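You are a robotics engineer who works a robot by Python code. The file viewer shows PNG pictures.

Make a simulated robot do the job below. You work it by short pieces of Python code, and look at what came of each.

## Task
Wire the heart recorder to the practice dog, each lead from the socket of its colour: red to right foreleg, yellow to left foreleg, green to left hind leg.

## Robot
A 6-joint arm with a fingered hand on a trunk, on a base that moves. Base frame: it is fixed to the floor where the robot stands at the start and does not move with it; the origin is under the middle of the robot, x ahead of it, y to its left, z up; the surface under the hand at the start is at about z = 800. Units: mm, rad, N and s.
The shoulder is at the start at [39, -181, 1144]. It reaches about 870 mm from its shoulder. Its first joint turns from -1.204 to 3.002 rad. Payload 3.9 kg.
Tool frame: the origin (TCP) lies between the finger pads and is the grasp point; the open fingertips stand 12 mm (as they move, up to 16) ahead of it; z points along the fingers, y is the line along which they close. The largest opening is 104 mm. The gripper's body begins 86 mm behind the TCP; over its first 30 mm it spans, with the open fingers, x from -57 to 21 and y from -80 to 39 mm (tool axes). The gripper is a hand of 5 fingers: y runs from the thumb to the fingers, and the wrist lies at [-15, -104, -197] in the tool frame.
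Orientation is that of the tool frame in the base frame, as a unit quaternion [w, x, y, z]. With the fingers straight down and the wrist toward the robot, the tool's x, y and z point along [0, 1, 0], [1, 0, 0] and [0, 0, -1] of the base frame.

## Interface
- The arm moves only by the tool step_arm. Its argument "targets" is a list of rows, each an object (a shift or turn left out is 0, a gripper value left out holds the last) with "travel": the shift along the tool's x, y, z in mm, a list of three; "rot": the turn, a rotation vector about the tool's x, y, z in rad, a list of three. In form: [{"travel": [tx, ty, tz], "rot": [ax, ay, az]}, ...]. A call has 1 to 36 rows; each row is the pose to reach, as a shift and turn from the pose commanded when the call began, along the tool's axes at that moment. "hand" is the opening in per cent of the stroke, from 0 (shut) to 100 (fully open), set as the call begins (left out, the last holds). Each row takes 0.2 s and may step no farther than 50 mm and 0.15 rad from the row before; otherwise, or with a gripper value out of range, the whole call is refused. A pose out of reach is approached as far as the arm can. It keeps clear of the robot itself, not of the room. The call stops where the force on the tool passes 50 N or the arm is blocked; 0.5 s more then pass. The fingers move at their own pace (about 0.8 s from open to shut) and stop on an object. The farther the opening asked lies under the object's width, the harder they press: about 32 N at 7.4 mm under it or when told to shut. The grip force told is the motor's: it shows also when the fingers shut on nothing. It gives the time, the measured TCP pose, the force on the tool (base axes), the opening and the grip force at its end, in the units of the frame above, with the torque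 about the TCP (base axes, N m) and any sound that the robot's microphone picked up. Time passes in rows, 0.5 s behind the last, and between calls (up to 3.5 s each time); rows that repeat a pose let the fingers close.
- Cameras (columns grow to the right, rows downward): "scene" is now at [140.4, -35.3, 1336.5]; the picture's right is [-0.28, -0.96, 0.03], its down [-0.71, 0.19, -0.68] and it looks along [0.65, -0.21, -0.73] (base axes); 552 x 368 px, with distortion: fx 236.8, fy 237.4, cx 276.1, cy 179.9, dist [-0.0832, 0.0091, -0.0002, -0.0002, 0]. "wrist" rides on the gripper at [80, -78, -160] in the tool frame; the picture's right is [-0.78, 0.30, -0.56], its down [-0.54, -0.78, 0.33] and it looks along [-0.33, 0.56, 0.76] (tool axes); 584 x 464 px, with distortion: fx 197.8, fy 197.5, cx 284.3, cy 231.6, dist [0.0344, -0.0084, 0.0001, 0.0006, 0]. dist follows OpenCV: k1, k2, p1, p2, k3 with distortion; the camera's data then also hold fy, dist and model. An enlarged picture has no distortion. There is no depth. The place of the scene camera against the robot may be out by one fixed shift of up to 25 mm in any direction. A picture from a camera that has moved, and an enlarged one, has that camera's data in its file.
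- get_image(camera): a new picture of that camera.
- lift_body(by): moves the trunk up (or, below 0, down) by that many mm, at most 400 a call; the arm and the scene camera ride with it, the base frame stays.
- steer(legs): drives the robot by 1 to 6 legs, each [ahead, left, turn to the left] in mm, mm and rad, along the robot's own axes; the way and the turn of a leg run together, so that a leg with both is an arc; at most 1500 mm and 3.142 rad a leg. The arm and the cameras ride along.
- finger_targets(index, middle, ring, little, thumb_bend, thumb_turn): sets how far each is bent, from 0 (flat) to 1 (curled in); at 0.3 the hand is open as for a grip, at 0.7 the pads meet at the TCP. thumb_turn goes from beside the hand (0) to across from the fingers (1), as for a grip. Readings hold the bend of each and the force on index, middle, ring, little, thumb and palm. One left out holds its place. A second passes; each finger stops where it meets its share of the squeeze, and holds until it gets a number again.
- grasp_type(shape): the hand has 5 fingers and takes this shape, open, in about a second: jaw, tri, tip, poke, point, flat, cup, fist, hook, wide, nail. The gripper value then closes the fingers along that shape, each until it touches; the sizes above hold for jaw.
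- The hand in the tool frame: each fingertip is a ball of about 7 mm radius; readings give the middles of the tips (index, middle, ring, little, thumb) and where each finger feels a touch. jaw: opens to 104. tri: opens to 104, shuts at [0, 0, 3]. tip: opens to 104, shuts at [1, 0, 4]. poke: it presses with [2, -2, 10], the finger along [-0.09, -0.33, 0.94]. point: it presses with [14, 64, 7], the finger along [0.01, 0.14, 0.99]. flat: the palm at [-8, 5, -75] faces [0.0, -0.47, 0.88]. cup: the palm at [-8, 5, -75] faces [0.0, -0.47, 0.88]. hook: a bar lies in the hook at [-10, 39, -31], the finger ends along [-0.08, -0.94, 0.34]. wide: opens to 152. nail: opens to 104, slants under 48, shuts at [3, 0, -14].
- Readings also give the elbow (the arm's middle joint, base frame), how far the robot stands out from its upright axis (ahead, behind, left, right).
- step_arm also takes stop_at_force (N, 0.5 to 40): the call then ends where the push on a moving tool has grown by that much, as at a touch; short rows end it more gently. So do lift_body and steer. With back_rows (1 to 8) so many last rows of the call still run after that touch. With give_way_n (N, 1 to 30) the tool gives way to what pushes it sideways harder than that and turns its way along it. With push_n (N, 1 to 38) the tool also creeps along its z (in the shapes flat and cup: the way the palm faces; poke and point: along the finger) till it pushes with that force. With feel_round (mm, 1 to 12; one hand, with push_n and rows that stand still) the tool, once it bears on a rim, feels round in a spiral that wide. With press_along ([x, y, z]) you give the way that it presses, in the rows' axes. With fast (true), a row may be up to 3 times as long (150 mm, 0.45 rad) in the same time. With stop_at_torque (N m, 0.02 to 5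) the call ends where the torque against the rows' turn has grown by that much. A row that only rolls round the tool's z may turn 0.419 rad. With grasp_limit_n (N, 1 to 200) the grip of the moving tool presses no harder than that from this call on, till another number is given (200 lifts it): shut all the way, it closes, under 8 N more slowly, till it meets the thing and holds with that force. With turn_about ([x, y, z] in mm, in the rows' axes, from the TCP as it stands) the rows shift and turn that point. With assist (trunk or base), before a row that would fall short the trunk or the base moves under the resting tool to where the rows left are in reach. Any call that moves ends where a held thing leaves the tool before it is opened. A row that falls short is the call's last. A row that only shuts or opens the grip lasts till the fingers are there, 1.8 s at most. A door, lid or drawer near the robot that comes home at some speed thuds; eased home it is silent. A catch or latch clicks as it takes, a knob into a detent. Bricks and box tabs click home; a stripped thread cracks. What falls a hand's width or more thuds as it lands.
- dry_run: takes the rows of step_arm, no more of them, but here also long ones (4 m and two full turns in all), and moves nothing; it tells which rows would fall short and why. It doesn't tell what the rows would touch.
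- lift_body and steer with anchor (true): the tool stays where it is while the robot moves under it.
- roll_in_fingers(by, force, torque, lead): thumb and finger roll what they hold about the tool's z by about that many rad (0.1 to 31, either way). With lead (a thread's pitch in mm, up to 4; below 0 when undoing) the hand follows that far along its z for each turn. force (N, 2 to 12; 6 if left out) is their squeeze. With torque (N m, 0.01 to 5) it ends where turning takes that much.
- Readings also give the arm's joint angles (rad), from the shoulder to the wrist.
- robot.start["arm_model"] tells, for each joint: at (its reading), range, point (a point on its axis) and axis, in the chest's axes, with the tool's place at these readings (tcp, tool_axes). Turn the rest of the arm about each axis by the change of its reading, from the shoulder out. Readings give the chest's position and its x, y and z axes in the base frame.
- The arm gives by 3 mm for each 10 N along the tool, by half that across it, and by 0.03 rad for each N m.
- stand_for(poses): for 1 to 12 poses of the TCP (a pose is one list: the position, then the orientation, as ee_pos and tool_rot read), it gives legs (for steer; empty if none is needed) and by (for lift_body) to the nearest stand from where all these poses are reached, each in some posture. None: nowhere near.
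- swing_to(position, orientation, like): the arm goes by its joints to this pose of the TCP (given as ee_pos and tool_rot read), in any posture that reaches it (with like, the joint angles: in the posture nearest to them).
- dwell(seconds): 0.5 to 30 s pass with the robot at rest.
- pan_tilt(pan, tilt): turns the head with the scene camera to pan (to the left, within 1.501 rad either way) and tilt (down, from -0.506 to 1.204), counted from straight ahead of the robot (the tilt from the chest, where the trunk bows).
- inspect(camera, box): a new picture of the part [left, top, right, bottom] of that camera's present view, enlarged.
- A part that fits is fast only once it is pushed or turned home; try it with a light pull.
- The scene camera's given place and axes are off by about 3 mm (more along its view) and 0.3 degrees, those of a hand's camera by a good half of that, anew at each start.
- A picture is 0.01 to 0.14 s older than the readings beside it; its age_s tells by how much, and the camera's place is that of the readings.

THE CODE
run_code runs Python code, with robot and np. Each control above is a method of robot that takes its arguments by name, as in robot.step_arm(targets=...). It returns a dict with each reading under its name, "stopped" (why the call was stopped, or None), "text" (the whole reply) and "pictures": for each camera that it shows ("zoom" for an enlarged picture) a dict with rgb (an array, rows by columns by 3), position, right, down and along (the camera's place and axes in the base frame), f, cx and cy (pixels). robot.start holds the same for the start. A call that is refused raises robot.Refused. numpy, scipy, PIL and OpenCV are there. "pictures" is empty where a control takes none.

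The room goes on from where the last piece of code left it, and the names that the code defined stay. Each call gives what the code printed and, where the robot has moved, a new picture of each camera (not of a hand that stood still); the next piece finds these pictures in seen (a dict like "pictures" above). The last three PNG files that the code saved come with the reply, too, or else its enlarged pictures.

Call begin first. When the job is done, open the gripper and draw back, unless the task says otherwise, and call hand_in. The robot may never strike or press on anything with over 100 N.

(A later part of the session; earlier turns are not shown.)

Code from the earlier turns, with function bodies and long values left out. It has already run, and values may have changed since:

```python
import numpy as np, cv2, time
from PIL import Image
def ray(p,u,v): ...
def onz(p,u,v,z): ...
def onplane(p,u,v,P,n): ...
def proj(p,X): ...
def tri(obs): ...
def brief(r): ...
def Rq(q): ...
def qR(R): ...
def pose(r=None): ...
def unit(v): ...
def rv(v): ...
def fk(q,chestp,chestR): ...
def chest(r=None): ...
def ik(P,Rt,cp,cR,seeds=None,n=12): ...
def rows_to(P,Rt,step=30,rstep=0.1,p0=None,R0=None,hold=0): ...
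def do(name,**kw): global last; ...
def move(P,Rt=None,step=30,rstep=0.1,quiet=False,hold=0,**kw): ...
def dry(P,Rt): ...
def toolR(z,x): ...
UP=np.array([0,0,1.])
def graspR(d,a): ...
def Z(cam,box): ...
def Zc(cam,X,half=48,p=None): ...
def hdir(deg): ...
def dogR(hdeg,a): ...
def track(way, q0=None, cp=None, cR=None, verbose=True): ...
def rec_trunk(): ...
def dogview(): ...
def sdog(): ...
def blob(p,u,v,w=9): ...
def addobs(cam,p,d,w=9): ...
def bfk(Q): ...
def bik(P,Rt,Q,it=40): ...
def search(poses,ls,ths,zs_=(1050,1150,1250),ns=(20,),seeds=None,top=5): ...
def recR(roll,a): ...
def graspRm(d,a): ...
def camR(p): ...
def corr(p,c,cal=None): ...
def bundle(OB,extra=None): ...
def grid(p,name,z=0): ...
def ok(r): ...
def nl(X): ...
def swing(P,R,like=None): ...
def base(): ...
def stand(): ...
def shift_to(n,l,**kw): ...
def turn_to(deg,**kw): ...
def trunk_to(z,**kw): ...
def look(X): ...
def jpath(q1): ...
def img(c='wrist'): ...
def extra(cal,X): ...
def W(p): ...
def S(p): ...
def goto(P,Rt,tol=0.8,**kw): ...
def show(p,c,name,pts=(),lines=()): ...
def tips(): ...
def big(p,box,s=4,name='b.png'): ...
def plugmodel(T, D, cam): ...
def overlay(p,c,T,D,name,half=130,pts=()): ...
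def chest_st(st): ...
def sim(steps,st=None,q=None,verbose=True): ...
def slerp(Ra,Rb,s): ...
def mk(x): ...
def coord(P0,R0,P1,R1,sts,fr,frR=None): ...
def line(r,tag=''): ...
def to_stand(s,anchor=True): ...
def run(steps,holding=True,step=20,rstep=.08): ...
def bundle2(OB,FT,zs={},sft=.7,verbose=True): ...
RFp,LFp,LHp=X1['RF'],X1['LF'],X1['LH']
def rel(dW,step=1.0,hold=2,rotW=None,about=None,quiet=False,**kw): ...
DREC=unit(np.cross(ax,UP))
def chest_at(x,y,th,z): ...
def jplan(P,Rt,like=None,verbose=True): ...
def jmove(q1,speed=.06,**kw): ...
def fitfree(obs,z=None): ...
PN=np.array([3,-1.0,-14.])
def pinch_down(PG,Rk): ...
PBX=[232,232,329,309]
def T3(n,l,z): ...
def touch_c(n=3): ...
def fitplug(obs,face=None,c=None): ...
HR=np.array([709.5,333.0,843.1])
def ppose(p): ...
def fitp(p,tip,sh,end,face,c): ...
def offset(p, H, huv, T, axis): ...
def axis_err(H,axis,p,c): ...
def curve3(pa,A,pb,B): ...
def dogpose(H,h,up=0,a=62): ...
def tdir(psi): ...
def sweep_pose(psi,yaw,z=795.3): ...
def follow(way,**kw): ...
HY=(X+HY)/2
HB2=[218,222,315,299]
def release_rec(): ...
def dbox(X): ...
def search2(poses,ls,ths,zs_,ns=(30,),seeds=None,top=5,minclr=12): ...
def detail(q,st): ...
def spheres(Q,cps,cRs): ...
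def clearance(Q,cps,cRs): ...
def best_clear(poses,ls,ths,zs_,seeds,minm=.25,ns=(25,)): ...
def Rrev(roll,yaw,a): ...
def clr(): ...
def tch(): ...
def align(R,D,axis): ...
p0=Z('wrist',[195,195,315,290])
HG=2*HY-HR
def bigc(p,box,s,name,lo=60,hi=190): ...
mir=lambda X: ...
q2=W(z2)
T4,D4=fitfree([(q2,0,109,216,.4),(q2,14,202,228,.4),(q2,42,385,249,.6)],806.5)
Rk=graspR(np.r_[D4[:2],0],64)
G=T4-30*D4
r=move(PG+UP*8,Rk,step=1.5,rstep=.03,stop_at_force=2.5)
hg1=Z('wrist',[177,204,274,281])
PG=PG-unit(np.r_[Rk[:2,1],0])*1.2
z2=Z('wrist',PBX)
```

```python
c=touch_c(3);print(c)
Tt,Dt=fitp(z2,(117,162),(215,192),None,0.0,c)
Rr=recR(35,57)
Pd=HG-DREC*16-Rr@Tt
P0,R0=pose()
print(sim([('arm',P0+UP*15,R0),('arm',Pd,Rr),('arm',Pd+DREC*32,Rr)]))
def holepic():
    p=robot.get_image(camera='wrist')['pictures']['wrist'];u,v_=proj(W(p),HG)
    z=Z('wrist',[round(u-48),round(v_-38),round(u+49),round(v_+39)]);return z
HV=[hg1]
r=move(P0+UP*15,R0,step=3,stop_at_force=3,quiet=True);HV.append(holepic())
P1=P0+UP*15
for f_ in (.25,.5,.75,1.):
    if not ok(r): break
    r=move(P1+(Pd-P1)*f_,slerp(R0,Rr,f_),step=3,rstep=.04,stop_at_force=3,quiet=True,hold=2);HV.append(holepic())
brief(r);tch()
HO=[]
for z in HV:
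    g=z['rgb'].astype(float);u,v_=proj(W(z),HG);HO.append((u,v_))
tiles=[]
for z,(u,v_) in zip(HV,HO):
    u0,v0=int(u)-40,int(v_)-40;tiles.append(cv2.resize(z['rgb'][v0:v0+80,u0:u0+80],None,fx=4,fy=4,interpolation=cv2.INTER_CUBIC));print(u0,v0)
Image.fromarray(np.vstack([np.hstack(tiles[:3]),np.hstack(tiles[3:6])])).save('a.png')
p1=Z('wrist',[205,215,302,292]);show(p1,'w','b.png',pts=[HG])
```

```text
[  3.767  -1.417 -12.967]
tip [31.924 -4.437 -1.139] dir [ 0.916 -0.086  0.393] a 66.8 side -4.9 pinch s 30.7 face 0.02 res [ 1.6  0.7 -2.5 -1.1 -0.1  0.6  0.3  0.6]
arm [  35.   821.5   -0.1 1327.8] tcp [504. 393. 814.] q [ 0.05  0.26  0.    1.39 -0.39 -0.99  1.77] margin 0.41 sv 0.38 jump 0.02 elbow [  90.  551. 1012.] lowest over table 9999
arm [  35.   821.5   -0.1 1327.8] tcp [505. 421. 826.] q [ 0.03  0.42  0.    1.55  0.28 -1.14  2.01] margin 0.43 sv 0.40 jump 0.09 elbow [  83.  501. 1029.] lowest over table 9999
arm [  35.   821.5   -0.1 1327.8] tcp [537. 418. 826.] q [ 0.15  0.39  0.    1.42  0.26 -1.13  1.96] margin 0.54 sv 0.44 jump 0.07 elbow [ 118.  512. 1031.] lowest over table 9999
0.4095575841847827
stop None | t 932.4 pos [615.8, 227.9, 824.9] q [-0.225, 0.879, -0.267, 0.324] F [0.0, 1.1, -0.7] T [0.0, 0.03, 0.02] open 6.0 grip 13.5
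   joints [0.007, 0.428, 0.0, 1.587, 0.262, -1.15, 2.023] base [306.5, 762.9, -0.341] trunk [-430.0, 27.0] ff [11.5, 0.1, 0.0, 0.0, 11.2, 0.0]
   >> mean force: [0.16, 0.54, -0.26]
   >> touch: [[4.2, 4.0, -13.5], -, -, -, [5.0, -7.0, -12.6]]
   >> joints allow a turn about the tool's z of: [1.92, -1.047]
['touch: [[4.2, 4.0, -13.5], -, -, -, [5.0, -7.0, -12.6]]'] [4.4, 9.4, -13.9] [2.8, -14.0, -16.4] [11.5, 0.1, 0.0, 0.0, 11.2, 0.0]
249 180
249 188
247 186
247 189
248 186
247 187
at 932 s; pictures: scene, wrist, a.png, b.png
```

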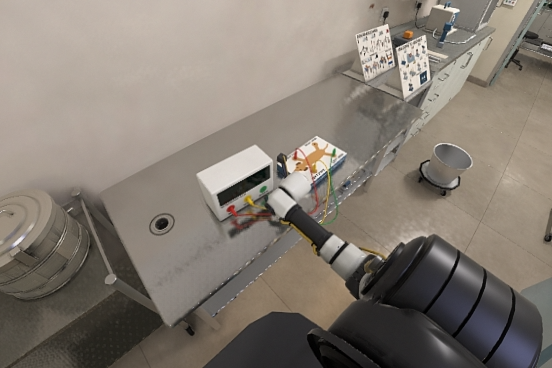

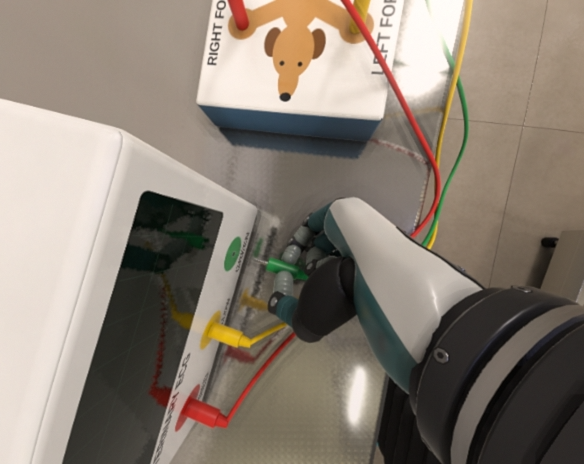

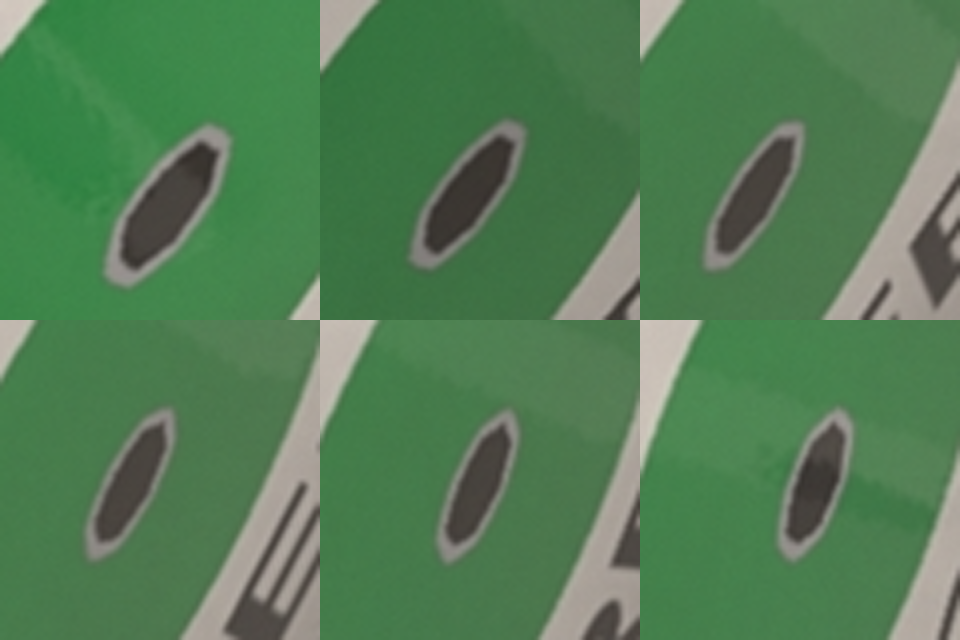

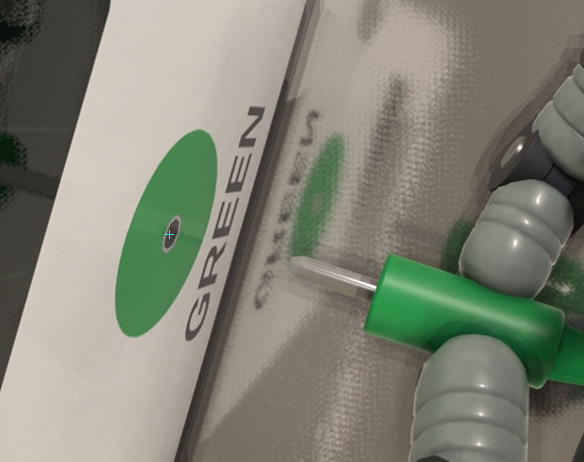

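```python
uvs=[(290.6,231.1),(285.6,236.4),(275.1,234.6),(279.1,229.9),(287.1,227.1),(290.4,227.9)]
ob=[(W(z),*uv) for z,uv in zip(HV,uvs)]
print(tri(ob));print(tri(ob+[(W(p0),205,216)]));print('HG',HG)
c=touch_c(5);print(c)
p2=Z('wrist',HB2);bigc(p2,(190,160,420,330),4,'a.png',20,220);Image.fromarray(p2['rgb']).save('b.png')
```

```text
(array([653.232, 204.991, 840.558]), [1.02, 0.4, 1.09, 0.86, 0.09, 0.44])
(array([653.284, 205.013, 840.613]), [1.08, 0.46, 1.03, 0.81, 0.12, 0.49, 0.39])
HG [652.072 205.042 843.4  ]
[  4.16  -1.47 -12.9 ]
at 935 s; pictures: scene, wrist, a.png, b.png
```

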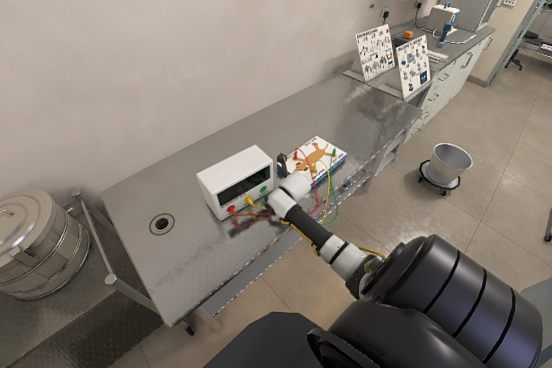

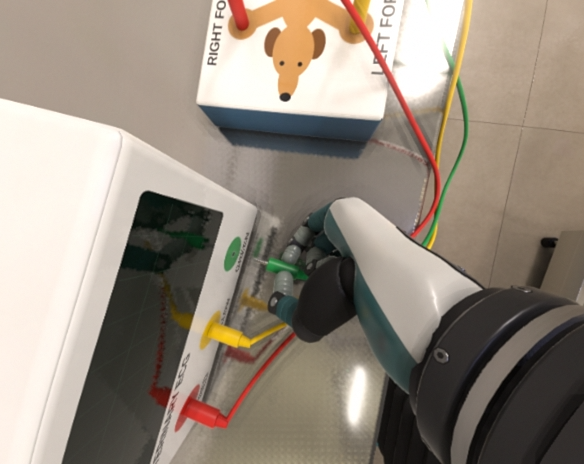

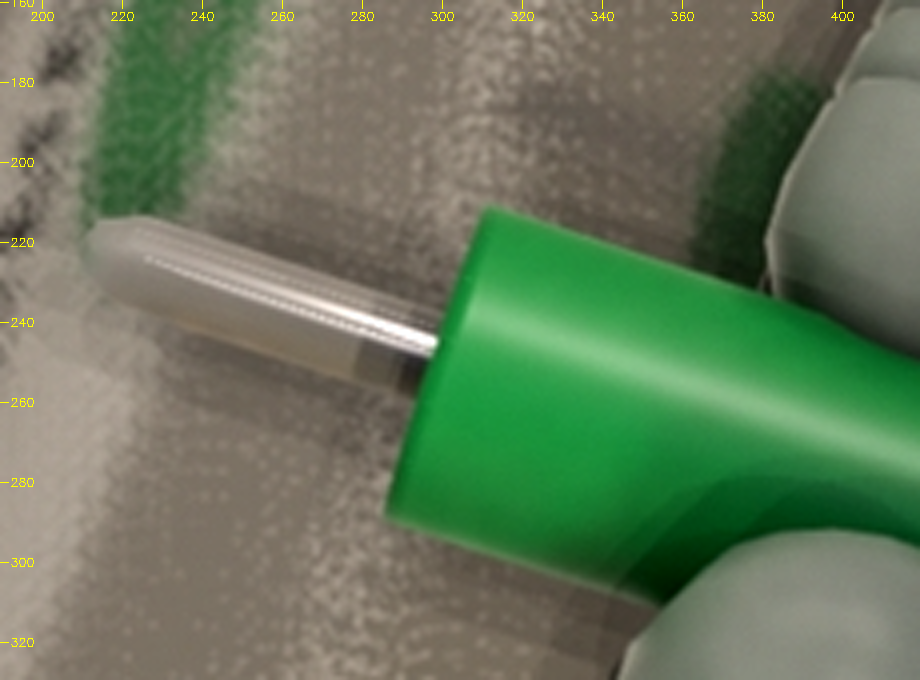

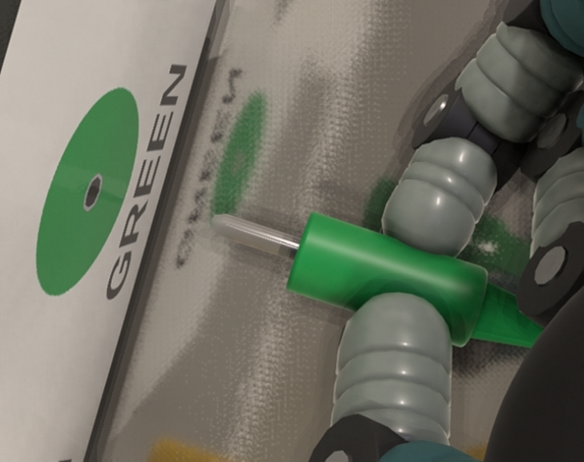

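```python
HG=np.array([652.6,205.0,842.2])
Tt,Dt=fitp(p2,(210,222),(298.5,250),None,-0.01,c)
P,R=pose();print('pin world dir',R@Dt,np.degrees(np.arccos((R@Dt)@DREC)))
a_,lat,v=offset(p2,HG,(93,192),Tt,DREC)
Pp,Rp_=ppose(p2)
print('mirror hole',proj(W(p2),mir(HG)),'tip',proj(W(p2),mir(Pp+Rp_@Tt)),'shoulder',proj(W(p2),mir(Pp+Rp_@(Tt-14*Dt))))
r=rel(lat+DREC*(a_-3),step=1.,stop_at_force=2)
p1=Z('wrist',HB2);bigc(p1,(130,150,330,300),5,'a.png',40,200);tch()
```

```text
tip [30.827 -3.487 -0.396] dir [ 0.906 -0.062  0.419] a 65.1 side -3.5 pinch s 29.5 face -0.01 res [-0.3  0.   0.5 -0.2  0.1  0.3 -0.2 -0.1]
pin world dir [ 0.895 -0.419  0.153] 8.905064836118303
along 18.1  away from camera -1.5  sideways 0.9   (hole vs model [-0.5  0.1 -0.2])
mirror hole [237.86  160.747] tip [316.667 182.226] shoulder [375.554 203.108]
stop None | t 938.7 pos [628.8, 223.2, 826.6] q [-0.224, 0.879, -0.268, 0.324] F [0.0, -0.2, 0.0] T [0.04, 0.0, 0.02] open 6.0 grip 13.9
   joints [0.059, 0.412, 0.0, 1.541, 0.253, -1.155, 2.0] base [306.5, 762.9, -0.341] trunk [-430.0, 27.0] ff [11.5, 0.0, 0.1, 0.0, 11.1, 0.0]
   >> mean force: [0.37, -0.19, -0.1]
   >> touch: [[3.7, 3.5, -13.3], -, -, -, [4.8, -6.7, -13.1]]
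   >> joints allow a turn about the tool's z of: [1.745, -1.047]
['touch: [[3.7, 3.5, -13.3], -, -, -, [4.8, -6.7, -13.1]]'] [4.4, 9.4, -13.9] [2.8, -14.0, -16.4] [11.5, 0.0, 0.1, 0.0, 11.1, 0.0]
at 939 s; pictures: scene, wrist, a.png
```

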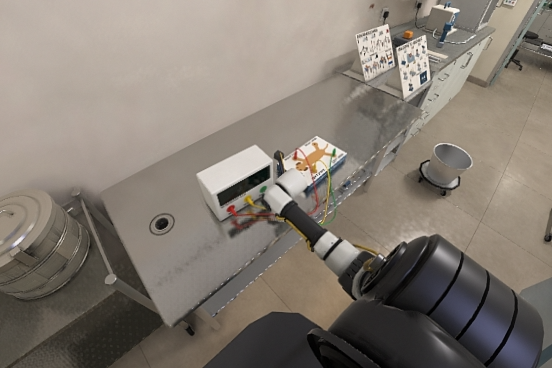

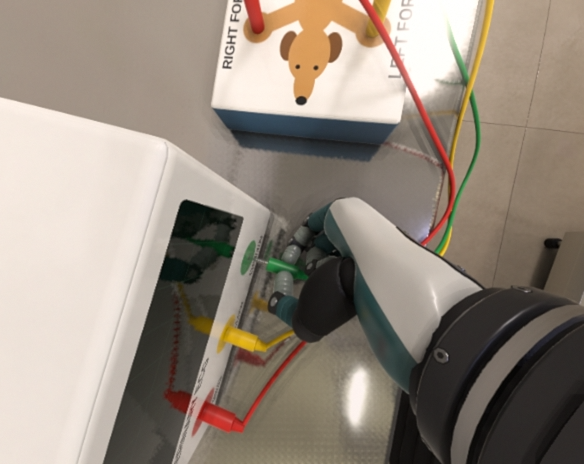

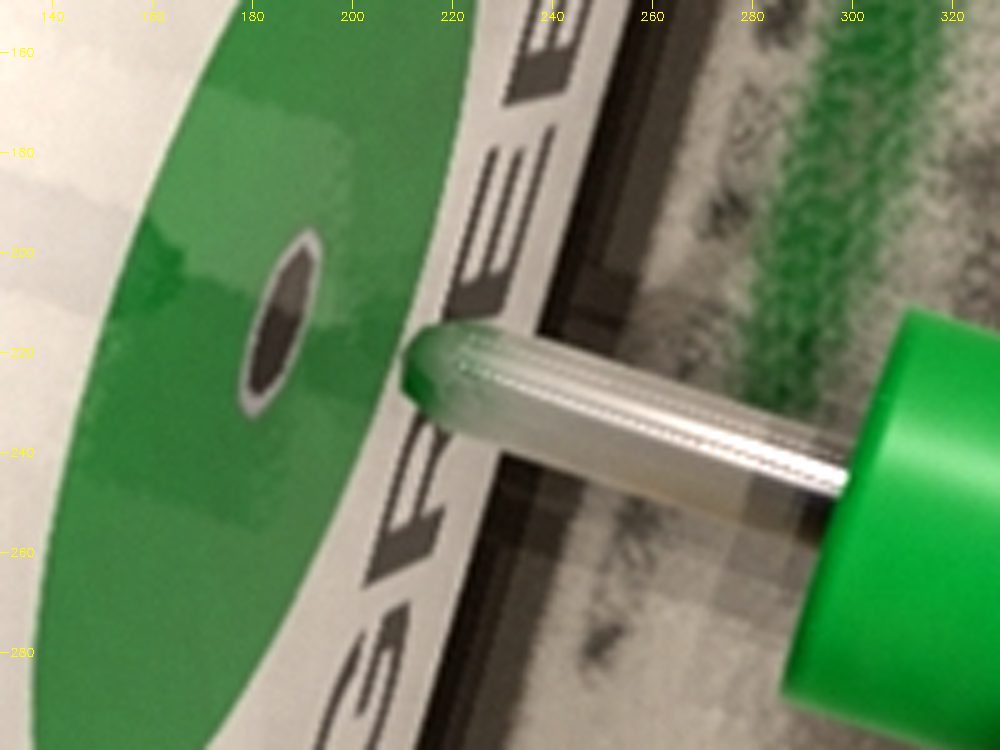

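```python
a_,lat,v=offset(p1,HG,(185.5,214),Tt,DREC)
side=np.cross(DREC,v)
r=rel(side*(lat@side)-2.0*v+DREC*1.3,step=.5,stop_at_force=1.8)
p1=Z('wrist',HB2);bigc(p1,(135,165,275,275),7,'a.png',40,170);tch()
```

```text
along 3.8  away from camera -0.4  sideways -0.1   (hole vs model [-0.6 -0.1 -0.2])
stop None | t 940.3 pos [632.0, 223.1, 829.4] q [-0.224, 0.879, -0.268, 0.324] F [-1.0, 0.3, -0.4] T [0.01, 0.01, 0.01] open 6.0 grip 13.4
   joints [0.065, 0.414, 0.0, 1.541, 0.257, -1.162, 2.0] base [306.5, 762.9, -0.341] trunk [-430.0, 27.0] ff [11.5, 0.1, 0.0, 0.1, 11.2, 0.1]
   >> mean force: [0.09, -0.11, -0.22]
   >> touch: [[3.9, 3.8, -13.0], -, -, -, [3.8, -7.3, -13.0]]
   >> joints allow a turn about the tool's z of: [1.745, -1.047]
['touch: [[3.9, 3.8, -13.0], -, -, -, [3.8, -7.3, -13.0]]'] [4.4, 9.4, -13.9] [2.8, -14.0, -16.4] [11.5, 0.1, 0.0, 0.1, 11.2, 0.1]
at 940 s; pictures: scene, wrist, a.png
```

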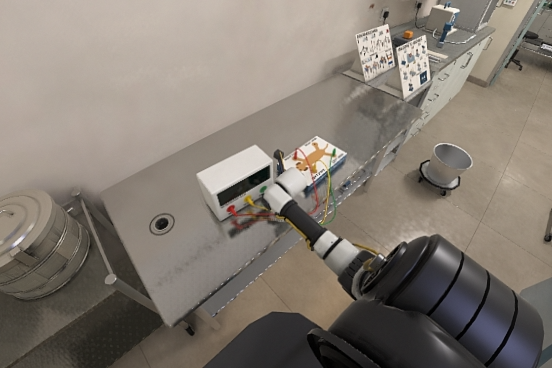

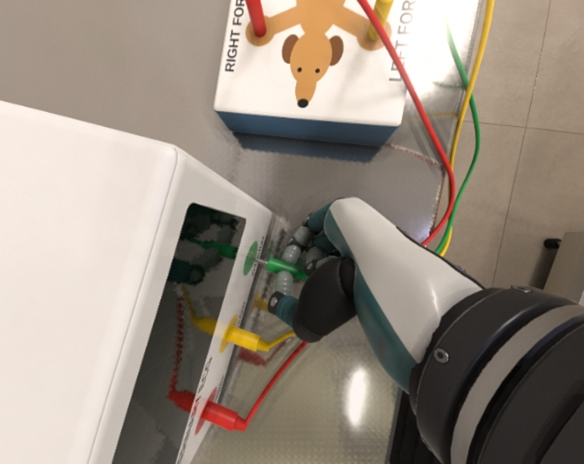

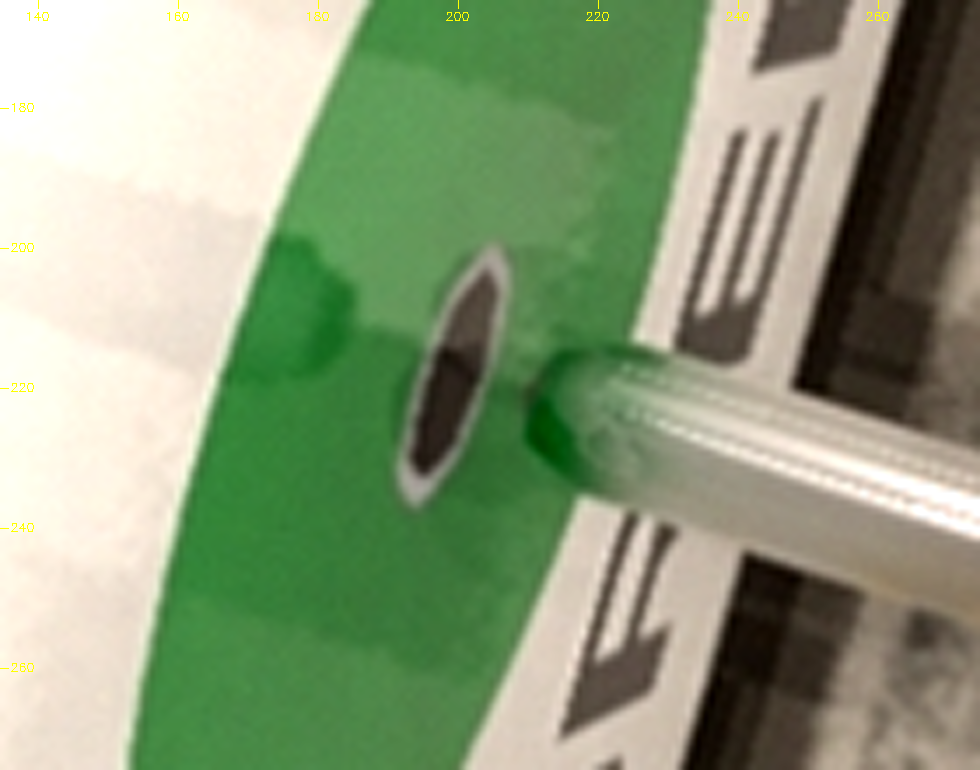

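```python
r=rel(-0.8*v,step=.4,hold=1,quiet=True)
r=rel(DREC*3.3,step=.3,stop_at_force=2)
p1=Z('wrist',HB2);bigc(p1,(160,170,320,295),6,'a.png',40,190);tch()
```

```text
stop None | t 944.3 pos [633.8, 219.5, 830.4] q [-0.223, 0.88, -0.268, 0.323] F [-0.1, -0.2, -1.5] T [0.0, -0.01, 0.03] open 6.0 grip 13.2
   joints [0.075, 0.412, 0.0, 1.531, 0.257, -1.164, 1.995] base [306.5, 762.9, -0.341] trunk [-430.0, 27.0] ff [11.6, 0.0, 0.0, 0.1, 11.5, 0.0]
   >> mean force: [-1.01, 0.09, -0.21]
   >> touch: [[3.8, 3.8, -12.8], -, -, -, [3.5, -7.5, -12.8]]
   >> joints allow a turn about the tool's z of: [1.745, -1.047]
['touch: [[3.8, 3.8, -12.8], -, -, -, [3.5, -7.5, -12.8]]'] [4.4, 9.4, -13.9] [2.8, -14.0, -16.4] [11.6, 0.0, 0.0, 0.1, 11.5, 0.0]
at 944 s; pictures: scene, wrist, a.png
```

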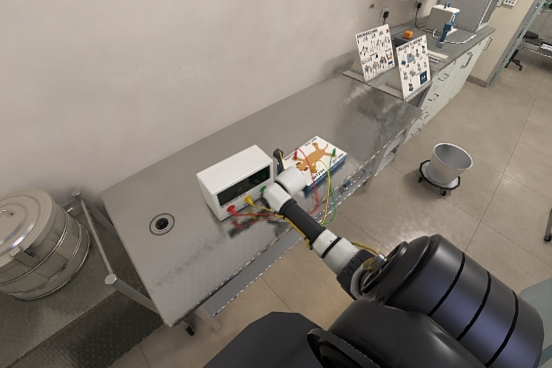

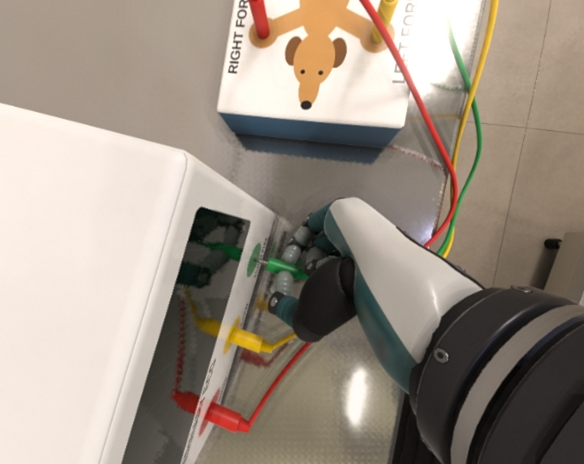

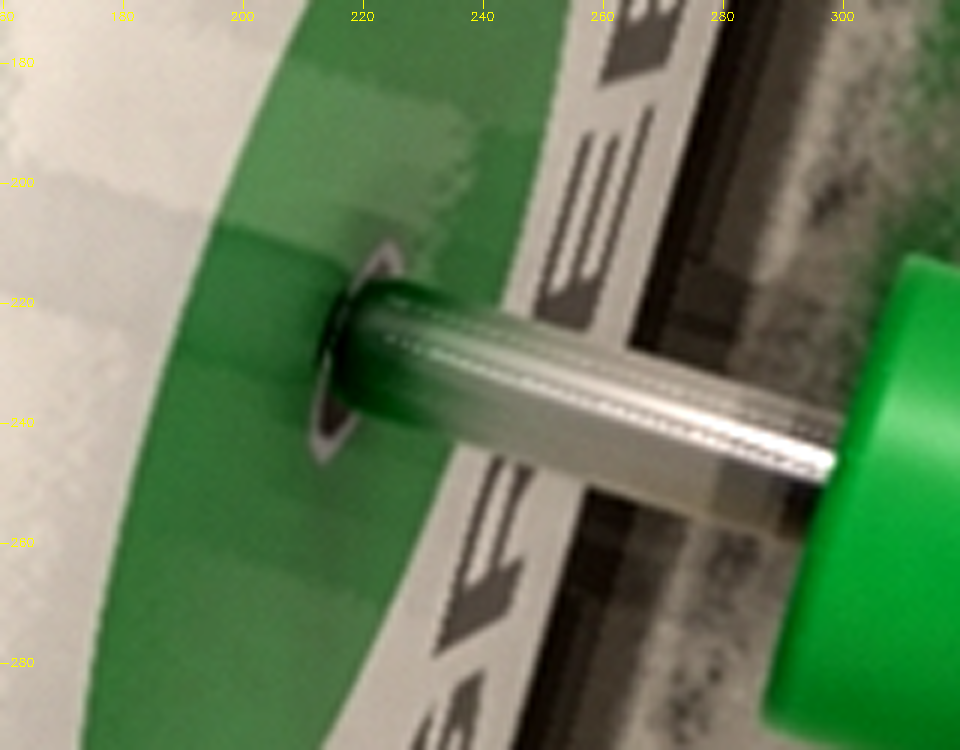

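```python
Pp,Rp_=ppose(p1);He=Pp+Rp_@Tt-DREC*1.3;print(He,HG)
r=rel(DREC*1.8,step=.3,stop_at_force=3)
p1=Z('wrist',HB2);c=touch_c(2);a_,lat=axis_err(He,DREC,p1,c)
r=rel(lat*.6+DREC*.8,step=.4,stop_at_force=4)
p1=Z('wrist',HB2);a_,lat=axis_err(He,DREC,p1,c);tch()
```

```text
[652.494 203.892 845.398] [652.6 205.  842.2]
stop None | t 946.1 pos [635.2, 219.5, 829.0] q [-0.223, 0.88, -0.268, 0.323] F [-2.0, 0.7, -1.2] T [0.03, 0.02, -0.01] open 5.9 grip 13.4
   joints [0.082, 0.41, 0.0, 1.524, 0.255, -1.162, 1.991] base [306.5, 762.9, -0.341] trunk [-430.0, 27.0] ff [11.6, 0.1, 0.1, 0.0, 11.2, 0.0]
   >> mean force: [-0.86, 0.5, -0.99]
   >> touch: [[4.2, 4.1, -12.4], -, -, -, [2.8, -7.0, -13.1]]
   >> joints allow a turn about the tool's z of: [1.745, -1.047]
pinch to hole: along 26.7 across [-0.5 -1.1  5.5] 5.6
stop None | t 949.5 pos [636.4, 219.1, 831.9] q [-0.224, 0.879, -0.268, 0.323] F [-2.1, 0.2, -1.7] T [0.03, 0.04, -0.04] open 3.6 grip 30.2
   joints [0.086, 0.412, 0.0, 1.527, 0.257, -1.171, 1.993] base [306.5, 762.9, -0.341] trunk [-430.0, 27.0] ff [27.7, 0.0, 0.0, 0.1, 25.8, 0.0]
   >> mean force: [-2.2, 0.08, -2.98]
   >> touch: [[4.2, 5.2, -10.1], -, -, -, [3.4, -7.2, -11.1]]
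   >> joints allow a turn about the tool's z of: [1.745, -1.047]
pinch to hole: along 26.0 across [0.1 0.2 3.8] 3.8
['touch: [[4.2, 5.2, -10.1], -, -, -, [3.4, -7.2, -11.1]]'] [3.3, 9.3, -13.5] [2.6, -11.7, -14.7] [27.7, 0.0, 0.0, 0.1, 25.8, 0.0]
at 950 s; pictures: scene, wrist, 981_zoom.png, 985_zoom.png
```

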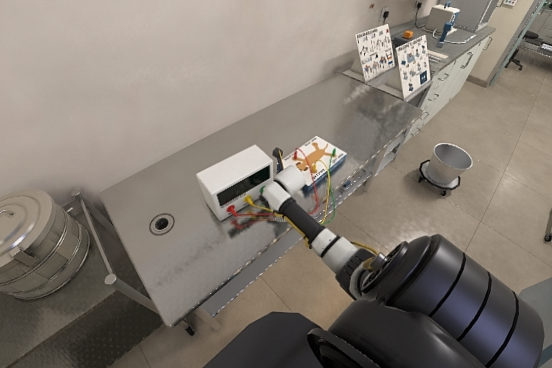

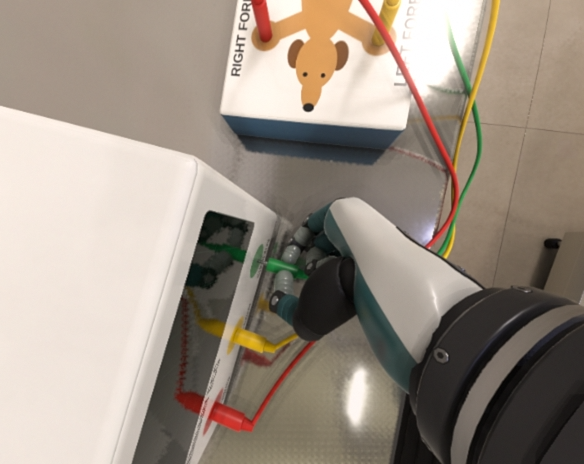

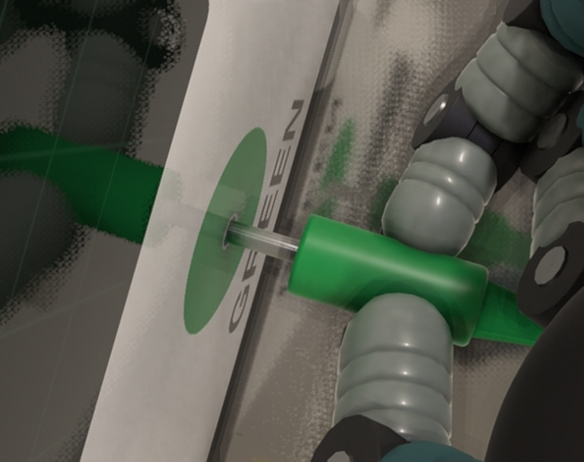

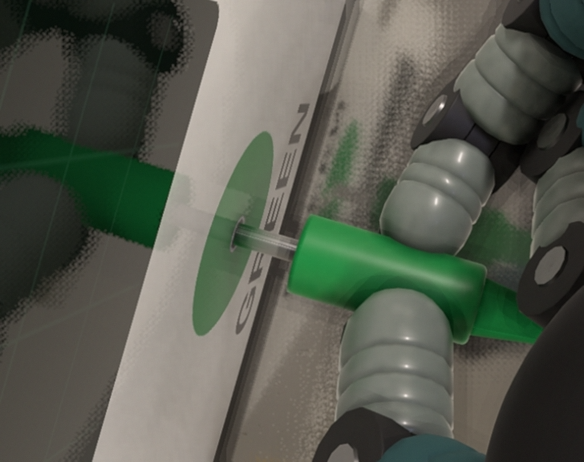

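```python
r=rel(lat*.35+DREC*5,step=.5,stop_at_force=8)
p1=Z('wrist',HB2);c=touch_c(2);a_,lat=axis_err(He,DREC,p1,c);tch()
```

```text
stop None | t 952.3 pos [638.8, 217.0, 833.1] q [-0.224, 0.879, -0.27, 0.323] F [-5.3, 0.8, -3.1] T [0.06, 0.01, -0.04] open 3.0 grip 30.3
   joints [0.099, 0.408, 0.0, 1.515, 0.255, -1.176, 1.988] base [306.5, 762.9, -0.341] trunk [-430.0, 27.0] ff [28.4, 0.0, 0.0, 0.0, 25.6, 0.0]
   >> mean force: [-4.03, 0.99, -3.5]
   >> touch: [[4.3, 5.0, -9.9], -, -, -, [3.0, -6.3, -11.7]]
   >> joints allow a turn about the tool's z of: [1.571, -1.222]
pinch to hole: along 21.7 across [-0.2 -0.5  2.6] 2.6
['touch: [[4.3, 5.3, -10.0], -, -, -, [3.1, -6.5, -11.1]]'] [3.3, 9.3, -13.5] [1.6, -11.7, -15.0] [28.4, 0.1, 0.0, 0.0, 25.6, 0.0]
at 953 s; pictures: scene, wrist, 988_zoom.png
```

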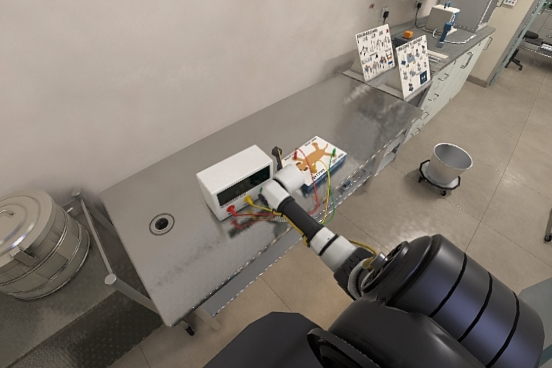

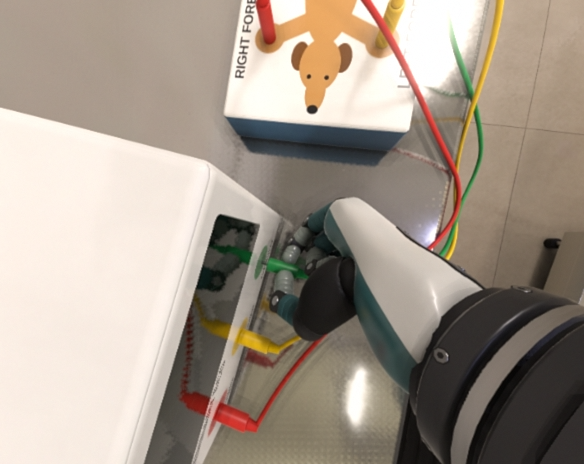

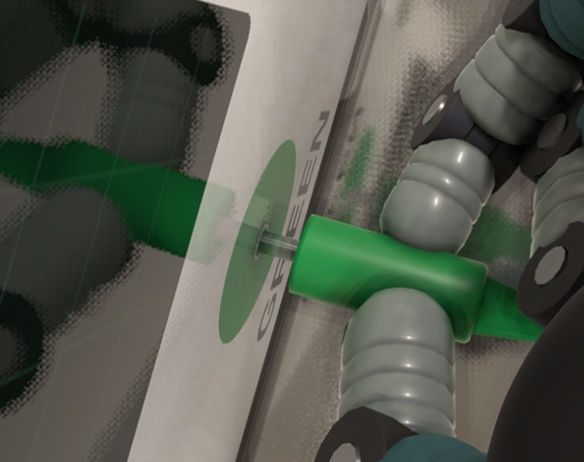

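```python
r=rel(DREC*5.5,step=.5,stop_at_force=9)
p1=Z('wrist',HB2);tch()
```

```text
stop None | t 956.1 pos [640.6, 215.7, 834.0] q [-0.224, 0.879, -0.27, 0.323] F [-8.6, 2.4, -1.4] T [0.01, -0.04, -0.04] open 3.0 grip 29.7
   joints [0.113, 0.405, 0.0, 1.499, 0.253, -1.173, 1.983] base [306.5, 762.9, -0.341] trunk [-430.0, 27.0] ff [28.0, 0.0, 0.0, 0.1, 26.8, 0.1]
   >> mean force: [-8.46, 3.25, -1.63]
   >> touch: [[3.9, 4.6, -10.0], -, -, -, [2.1, -6.4, -10.7]]
   >> joints allow a turn about the tool's z of: [1.571, -1.047]
['touch: [[3.9, 4.6, -10.0], -, -, -, [2.1, -6.4, -10.7]]'] [3.3, 9.3, -13.5] [1.1, -10.6, -15.4] [28.0, 0.0, 0.0, 0.1, 26.8, 0.1]
at 956 s; pictures: scene, wrist, 993_zoom.png
```

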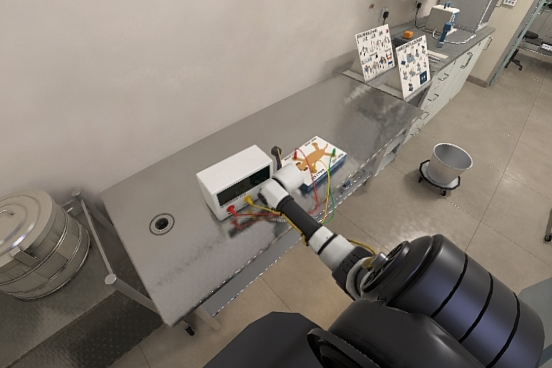

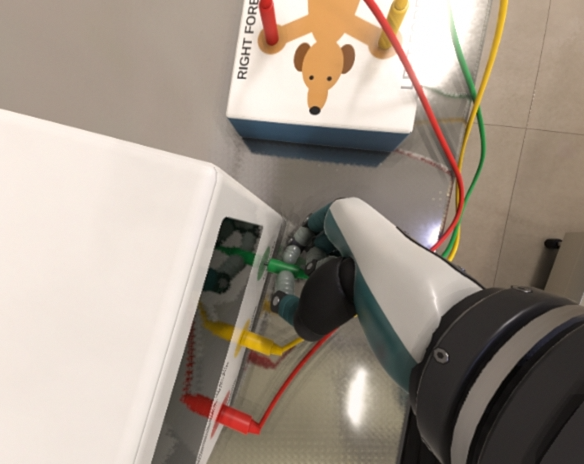

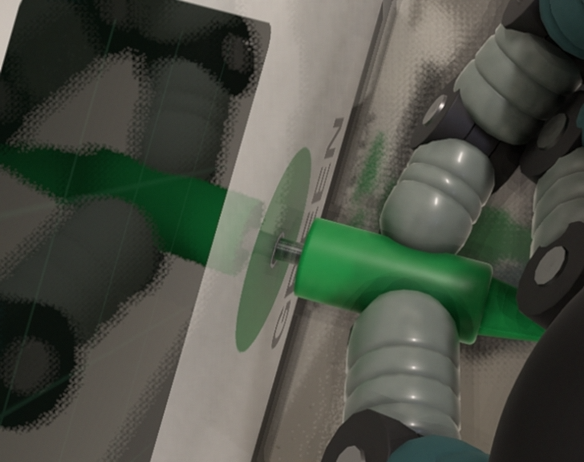

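```python
r=rel(DREC*4,step=.5,stop_at_force=8)
p1=Z('wrist',HB2);tch()
```

```text
stop None | t 958.4 pos [641.1, 214.1, 834.2] q [-0.223, 0.88, -0.27, 0.322] F [-13.2, 6.7, 0.5] T [-0.01, -0.09, -0.14] open 2.9 grip 30.0
   joints [0.124, 0.401, 0.0, 1.484, 0.251, -1.171, 1.977] base [306.5, 762.9, -0.341] trunk [-430.0, 27.0] ff [27.8, 0.1, 0.0, 0.0, 28.9, 0.0]
   >> mean force: [-12.32, 7.28, 0.3]
   >> touch: [[3.6, 5.4, -10.5], -, -, -, [2.7, -6.8, -10.6]]
   >> joints allow a turn about the tool's z of: [1.571, -1.047]
['touch: [[3.6, 5.4, -10.5], -, -, -, [2.7, -6.8, -10.6]]'] [3.3, 9.3, -13.5] [1.1, -10.6, -15.4] [27.8, 0.1, 0.0, 0.0, 28.9, 0.0]
at 958 s; pictures: scene, wrist, 996_zoom.png
```

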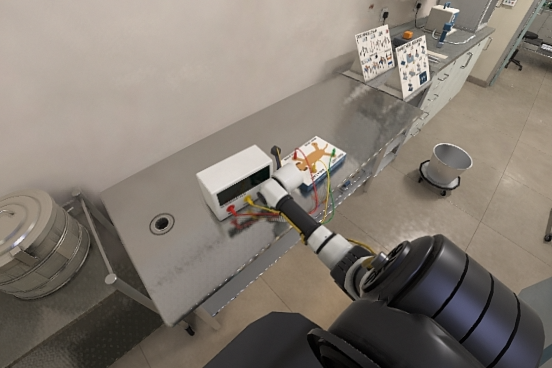

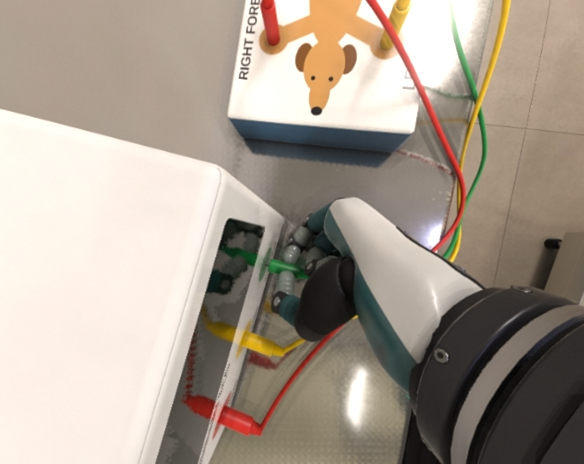

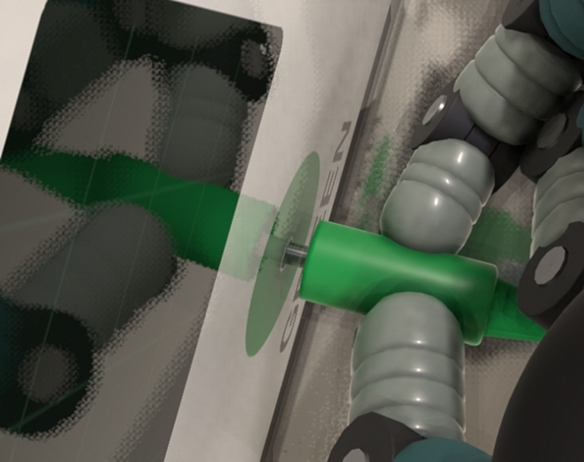

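```python
lh=np.cross(UP,DREC)
r=rel(DREC*2.5+lh*.6,step=.4,hold=4,stop_at_force=6)
p1=Z('wrist',HB2);tch()
```

```text
stop None | t 960.8 pos [646.3, 212.9, 833.1] q [-0.223, 0.88, -0.27, 0.322] F [-11.8, 3.4, -0.8] T [0.0, -0.06, -0.09] open 3.0 grip 30.0
   joints [0.138, 0.396, 0.0, 1.471, 0.246, -1.173, 1.972] base [306.5, 762.9, -0.341] trunk [-430.0, 27.0] ff [28.9, 0.0, 0.0, 0.0, 27.8, 0.1]
   >> mean force: [-11.69, 4.1, -0.64]
   >> touch: [[3.7, 5.0, -10.6], -, -, -, [2.4, -6.3, -12.0]]
   >> joints allow a turn about the tool's z of: [1.396, -1.047]
   >> heard: snap
['touch: [[3.7, 5.0, -10.6], -, -, -, [2.4, -6.3, -12.0]]'] [3.3, 9.3, -13.5] [1.1, -10.6, -15.4] [28.9, 0.0, 0.0, 0.0, 27.8, 0.1]
at 961 s; pictures: scene, wrist, 999_zoom.png
```

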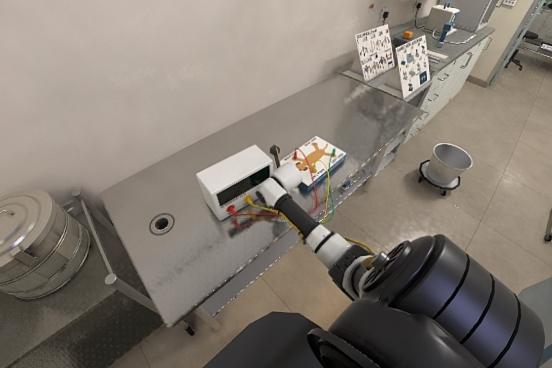

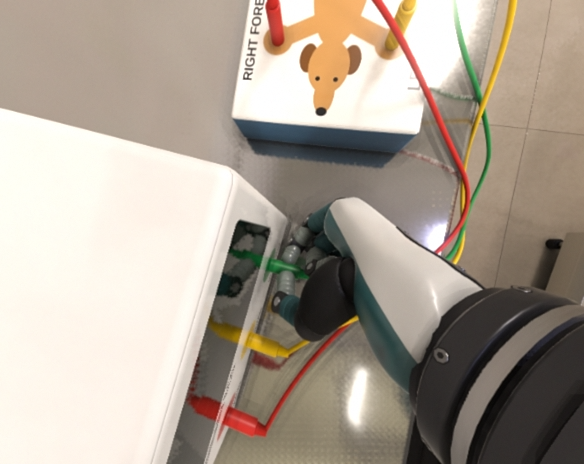

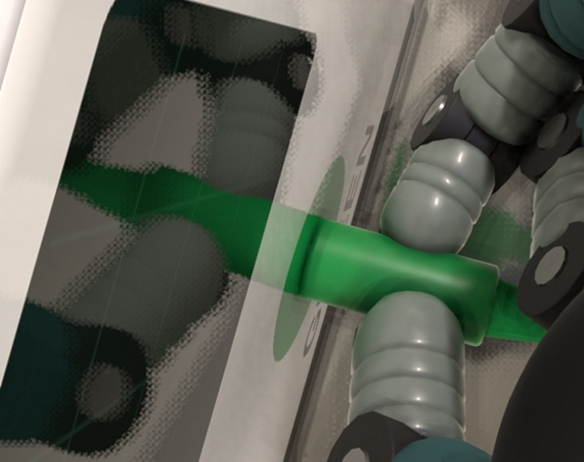

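```python
r=rel(-DREC*2.0,step=.5,hold=3)
r=release_rec()
z1=Z('wrist',[170,190,330,400])
```

```text
stop None | t 962.2 pos [646.2, 213.0, 833.2] q [-0.222, 0.88, -0.27, 0.323] F [-7.3, 2.8, -1.6] T [-0.01, -0.04, -0.07] open 3.0 grip 29.5
   joints [0.133, 0.398, 0.0, 1.478, 0.248, -1.171, 1.976] base [306.6, 762.9, -0.341] trunk [-430.0, 27.0] ff [28.6, 0.0, 0.0, 0.0, 27.3, 0.0]
   >> mean force: [-7.45, 2.1, -1.33]
   >> touch: [[3.5, 5.4, -10.8], -, -, -, [2.6, -7.1, -12.5]]
   >> joints allow a turn about the tool's z of: [1.571, -1.047]
stop None | t 963.7 pos [646.0, 213.1, 833.3] q [-0.223, 0.88, -0.269, 0.323] F [-4.9, 0.9, -1.4] T [0.04, 0.0, -0.09] open 3.0 grip 30.2
   joints [0.129, 0.4, 0.0, 1.482, 0.25, -1.173, 1.976] base [306.5, 762.9, -0.341] trunk [-430.0, 27.0] ff [28.5, 0.0, 0.0, 0.0, 26.8, 0.0]
   >> mean force: [-4.73, 0.5, -1.72]
   >> touch: [[3.6, 5.5, -10.6], -, -, -, [2.4, -6.8, -12.5]]
   >> joints allow a turn about the tool's z of: [1.571, -1.047]
stop None | t 966.4 pos [645.8, 213.4, 832.9] q [-0.224, 0.88, -0.267, 0.324] F [0.3, -0.7, 0.7] T [0.0, -0.01, 0.01] open 26.4 grip 0.0
   joints [0.126, 0.401, 0.0, 1.485, 0.253, -1.169, 1.974] base [306.5, 762.9, -0.341] trunk [-430.0, 27.0] ff [0.0, 0.1, 0.1, 0.1, 0.1, 0.1]
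   >> mean force: [-0.89, -0.03, -0.21]
   >> joints allow a turn about the tool's z of: [1.571, -1.047]
stop None | t 968.1 pos [635.5, 200.3, 858.5] q [-0.223, 0.88, -0.267, 0.324] F [0.2, 0.5, 0.8] T [-0.01, -0.04, 0.03] open 26.4 grip 0.0
   joints [0.105, 0.476, 0.0, 1.56, 0.319, -1.222, 1.997] base [306.5, 762.9, -0.341] trunk [-430.0, 27.0] ff [0.1, 0.0, 0.0, 0.0, 0.0, 0.0]
   >> joints allow a turn about the tool's z of: [1.745, -1.222]
stop None | t 973.6 pos [594.4, 210.8, 975.9] q [-0.227, 0.876, -0.276, 0.323] F [1.1, -1.0, -0.5] T [0.0, 0.02, -0.01] open 26.4 grip 0.1
   joints [-0.066, 0.843, 0.0, 1.997, 0.592, -1.415, 2.311] base [306.5, 762.9, -0.341] trunk [-430.0, 27.0] ff [0.0, 0.0, 0.0, 0.0, 0.0, 0.0]
   >> joints allow a turn about the tool's z of: [1.047, -1.222]
at 974 s; pictures: scene, wrist, 1006_zoom.png
```

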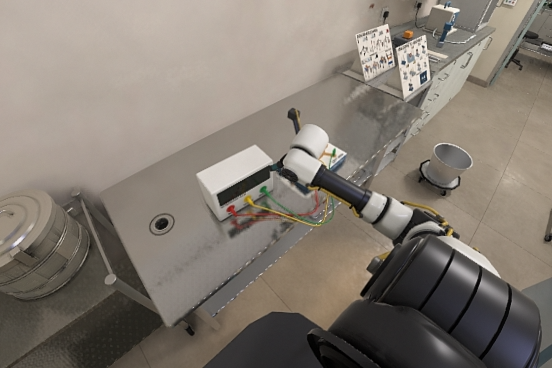

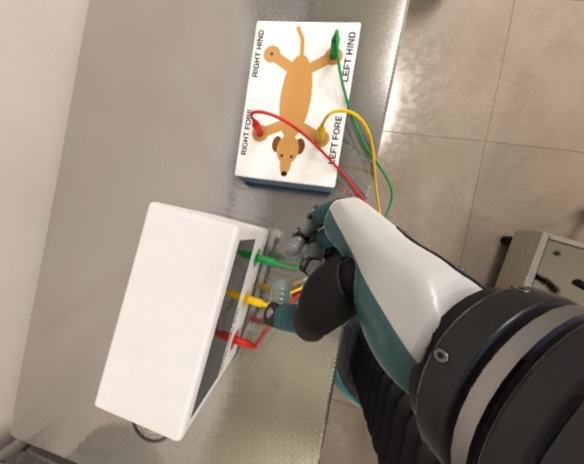

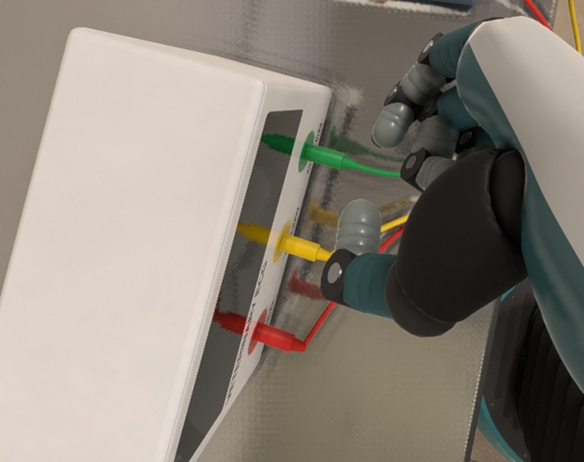

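```python
r=do('lift_body',by=22.);line(r)
print(run([('ride',[25,330,0,stand()[3]])],holding=False))
r=do('step_arm',targets=[{}]*6,hand=100,grasp_limit_n=200);line(r)
r=do('dwell',seconds=3.)
look(T3(500,300,850))
f1=Zc('scene',T3(500,300,850),half=110);Image.fromarray(f1['rgb']).save('a.png')
f2=Zc('scene',T3(535,480,845),half=40);f3=Zc('scene',T3(530,145,860),half=50)
Image.fromarray(f2['rgb']).save('b.png');Image.fromarray(f3['rgb']).save('c.png')
```

```text
stop None pos [595.2, 209.4, 998.5] F [0.9, -0.7, 1.1] ff 0.0 0.0 q [-0.07  0.85  0.    2.    0.6  -1.41  2.31] stand [  35.   821.5   -0.1 1348.7] []
ride stop None pos [419.1, -252.8, 999.9] F [0.2, 0.2, 1.1] ff 0.0 0.1 q [-0.07  0.85  0.    2.    0.59 -1.42  2.31] stand [  29.2  323.1   -0.3 1348.8] []
True
 stop None pos [420.1, -253.6, 999.2] F [-0.5, 0.0, 0.1] ff 0.1 0.1 q [-0.07  0.85  0.    2.    0.6  -1.42  2.31] stand [  29.3  323.1   -0.3 1348.5] []
at 992 s; pictures: scene, wrist, a.png, b.png, c.png
```

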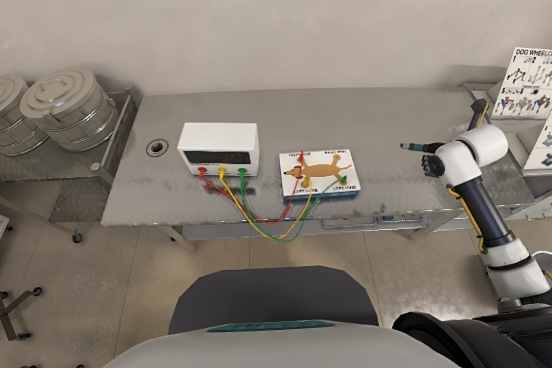

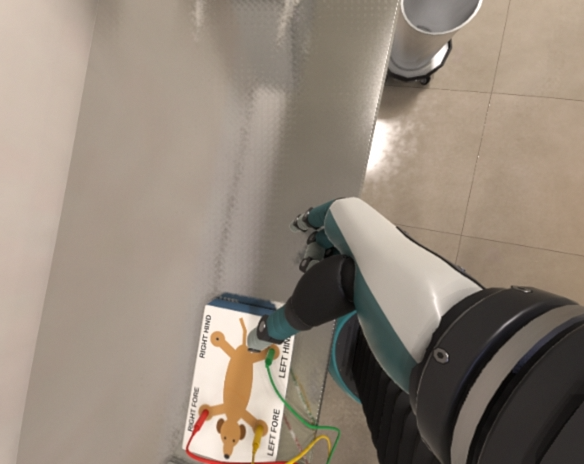

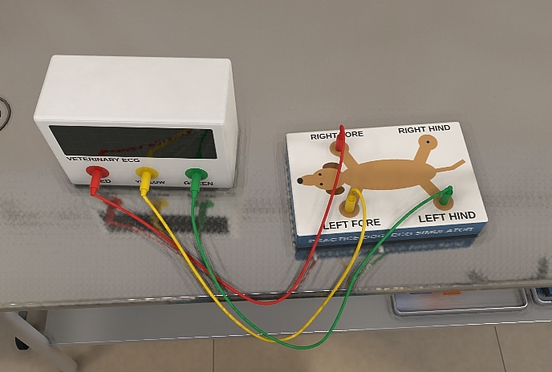

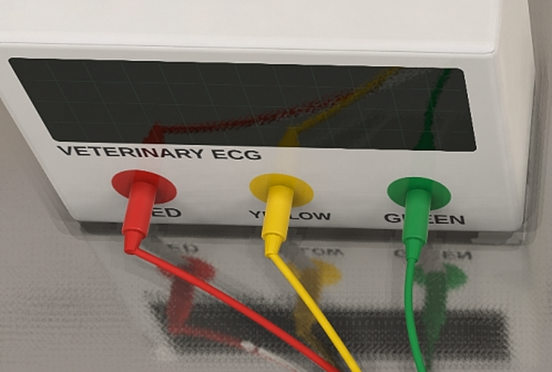

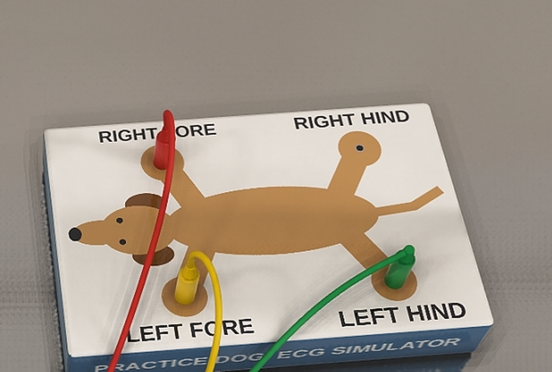

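```python
t=[Zc('wrist',np.array(X)+UP*15,half=30)['rgb'] for X in (RFp,LFp,LHp)]
Image.fromarray(np.hstack(t)).save('a.png')
t=[Zc('scene',np.array(X)+UP*15,half=14)['rgb'] for X in (RFp,LFp,LHp)]
t2=[Zc('scene',np.array(X)-DREC*15,half=14)['rgb'] for X in (HR,HY,HG)]
Image.fromarray(np.vstack([np.hstack(t),np.hstack(t2)])).save('b.png')
Image.fromarray(f1['rgb']).save('c.png')
```

```text
at 999 s; pictures: a.png, b.png, c.png
```

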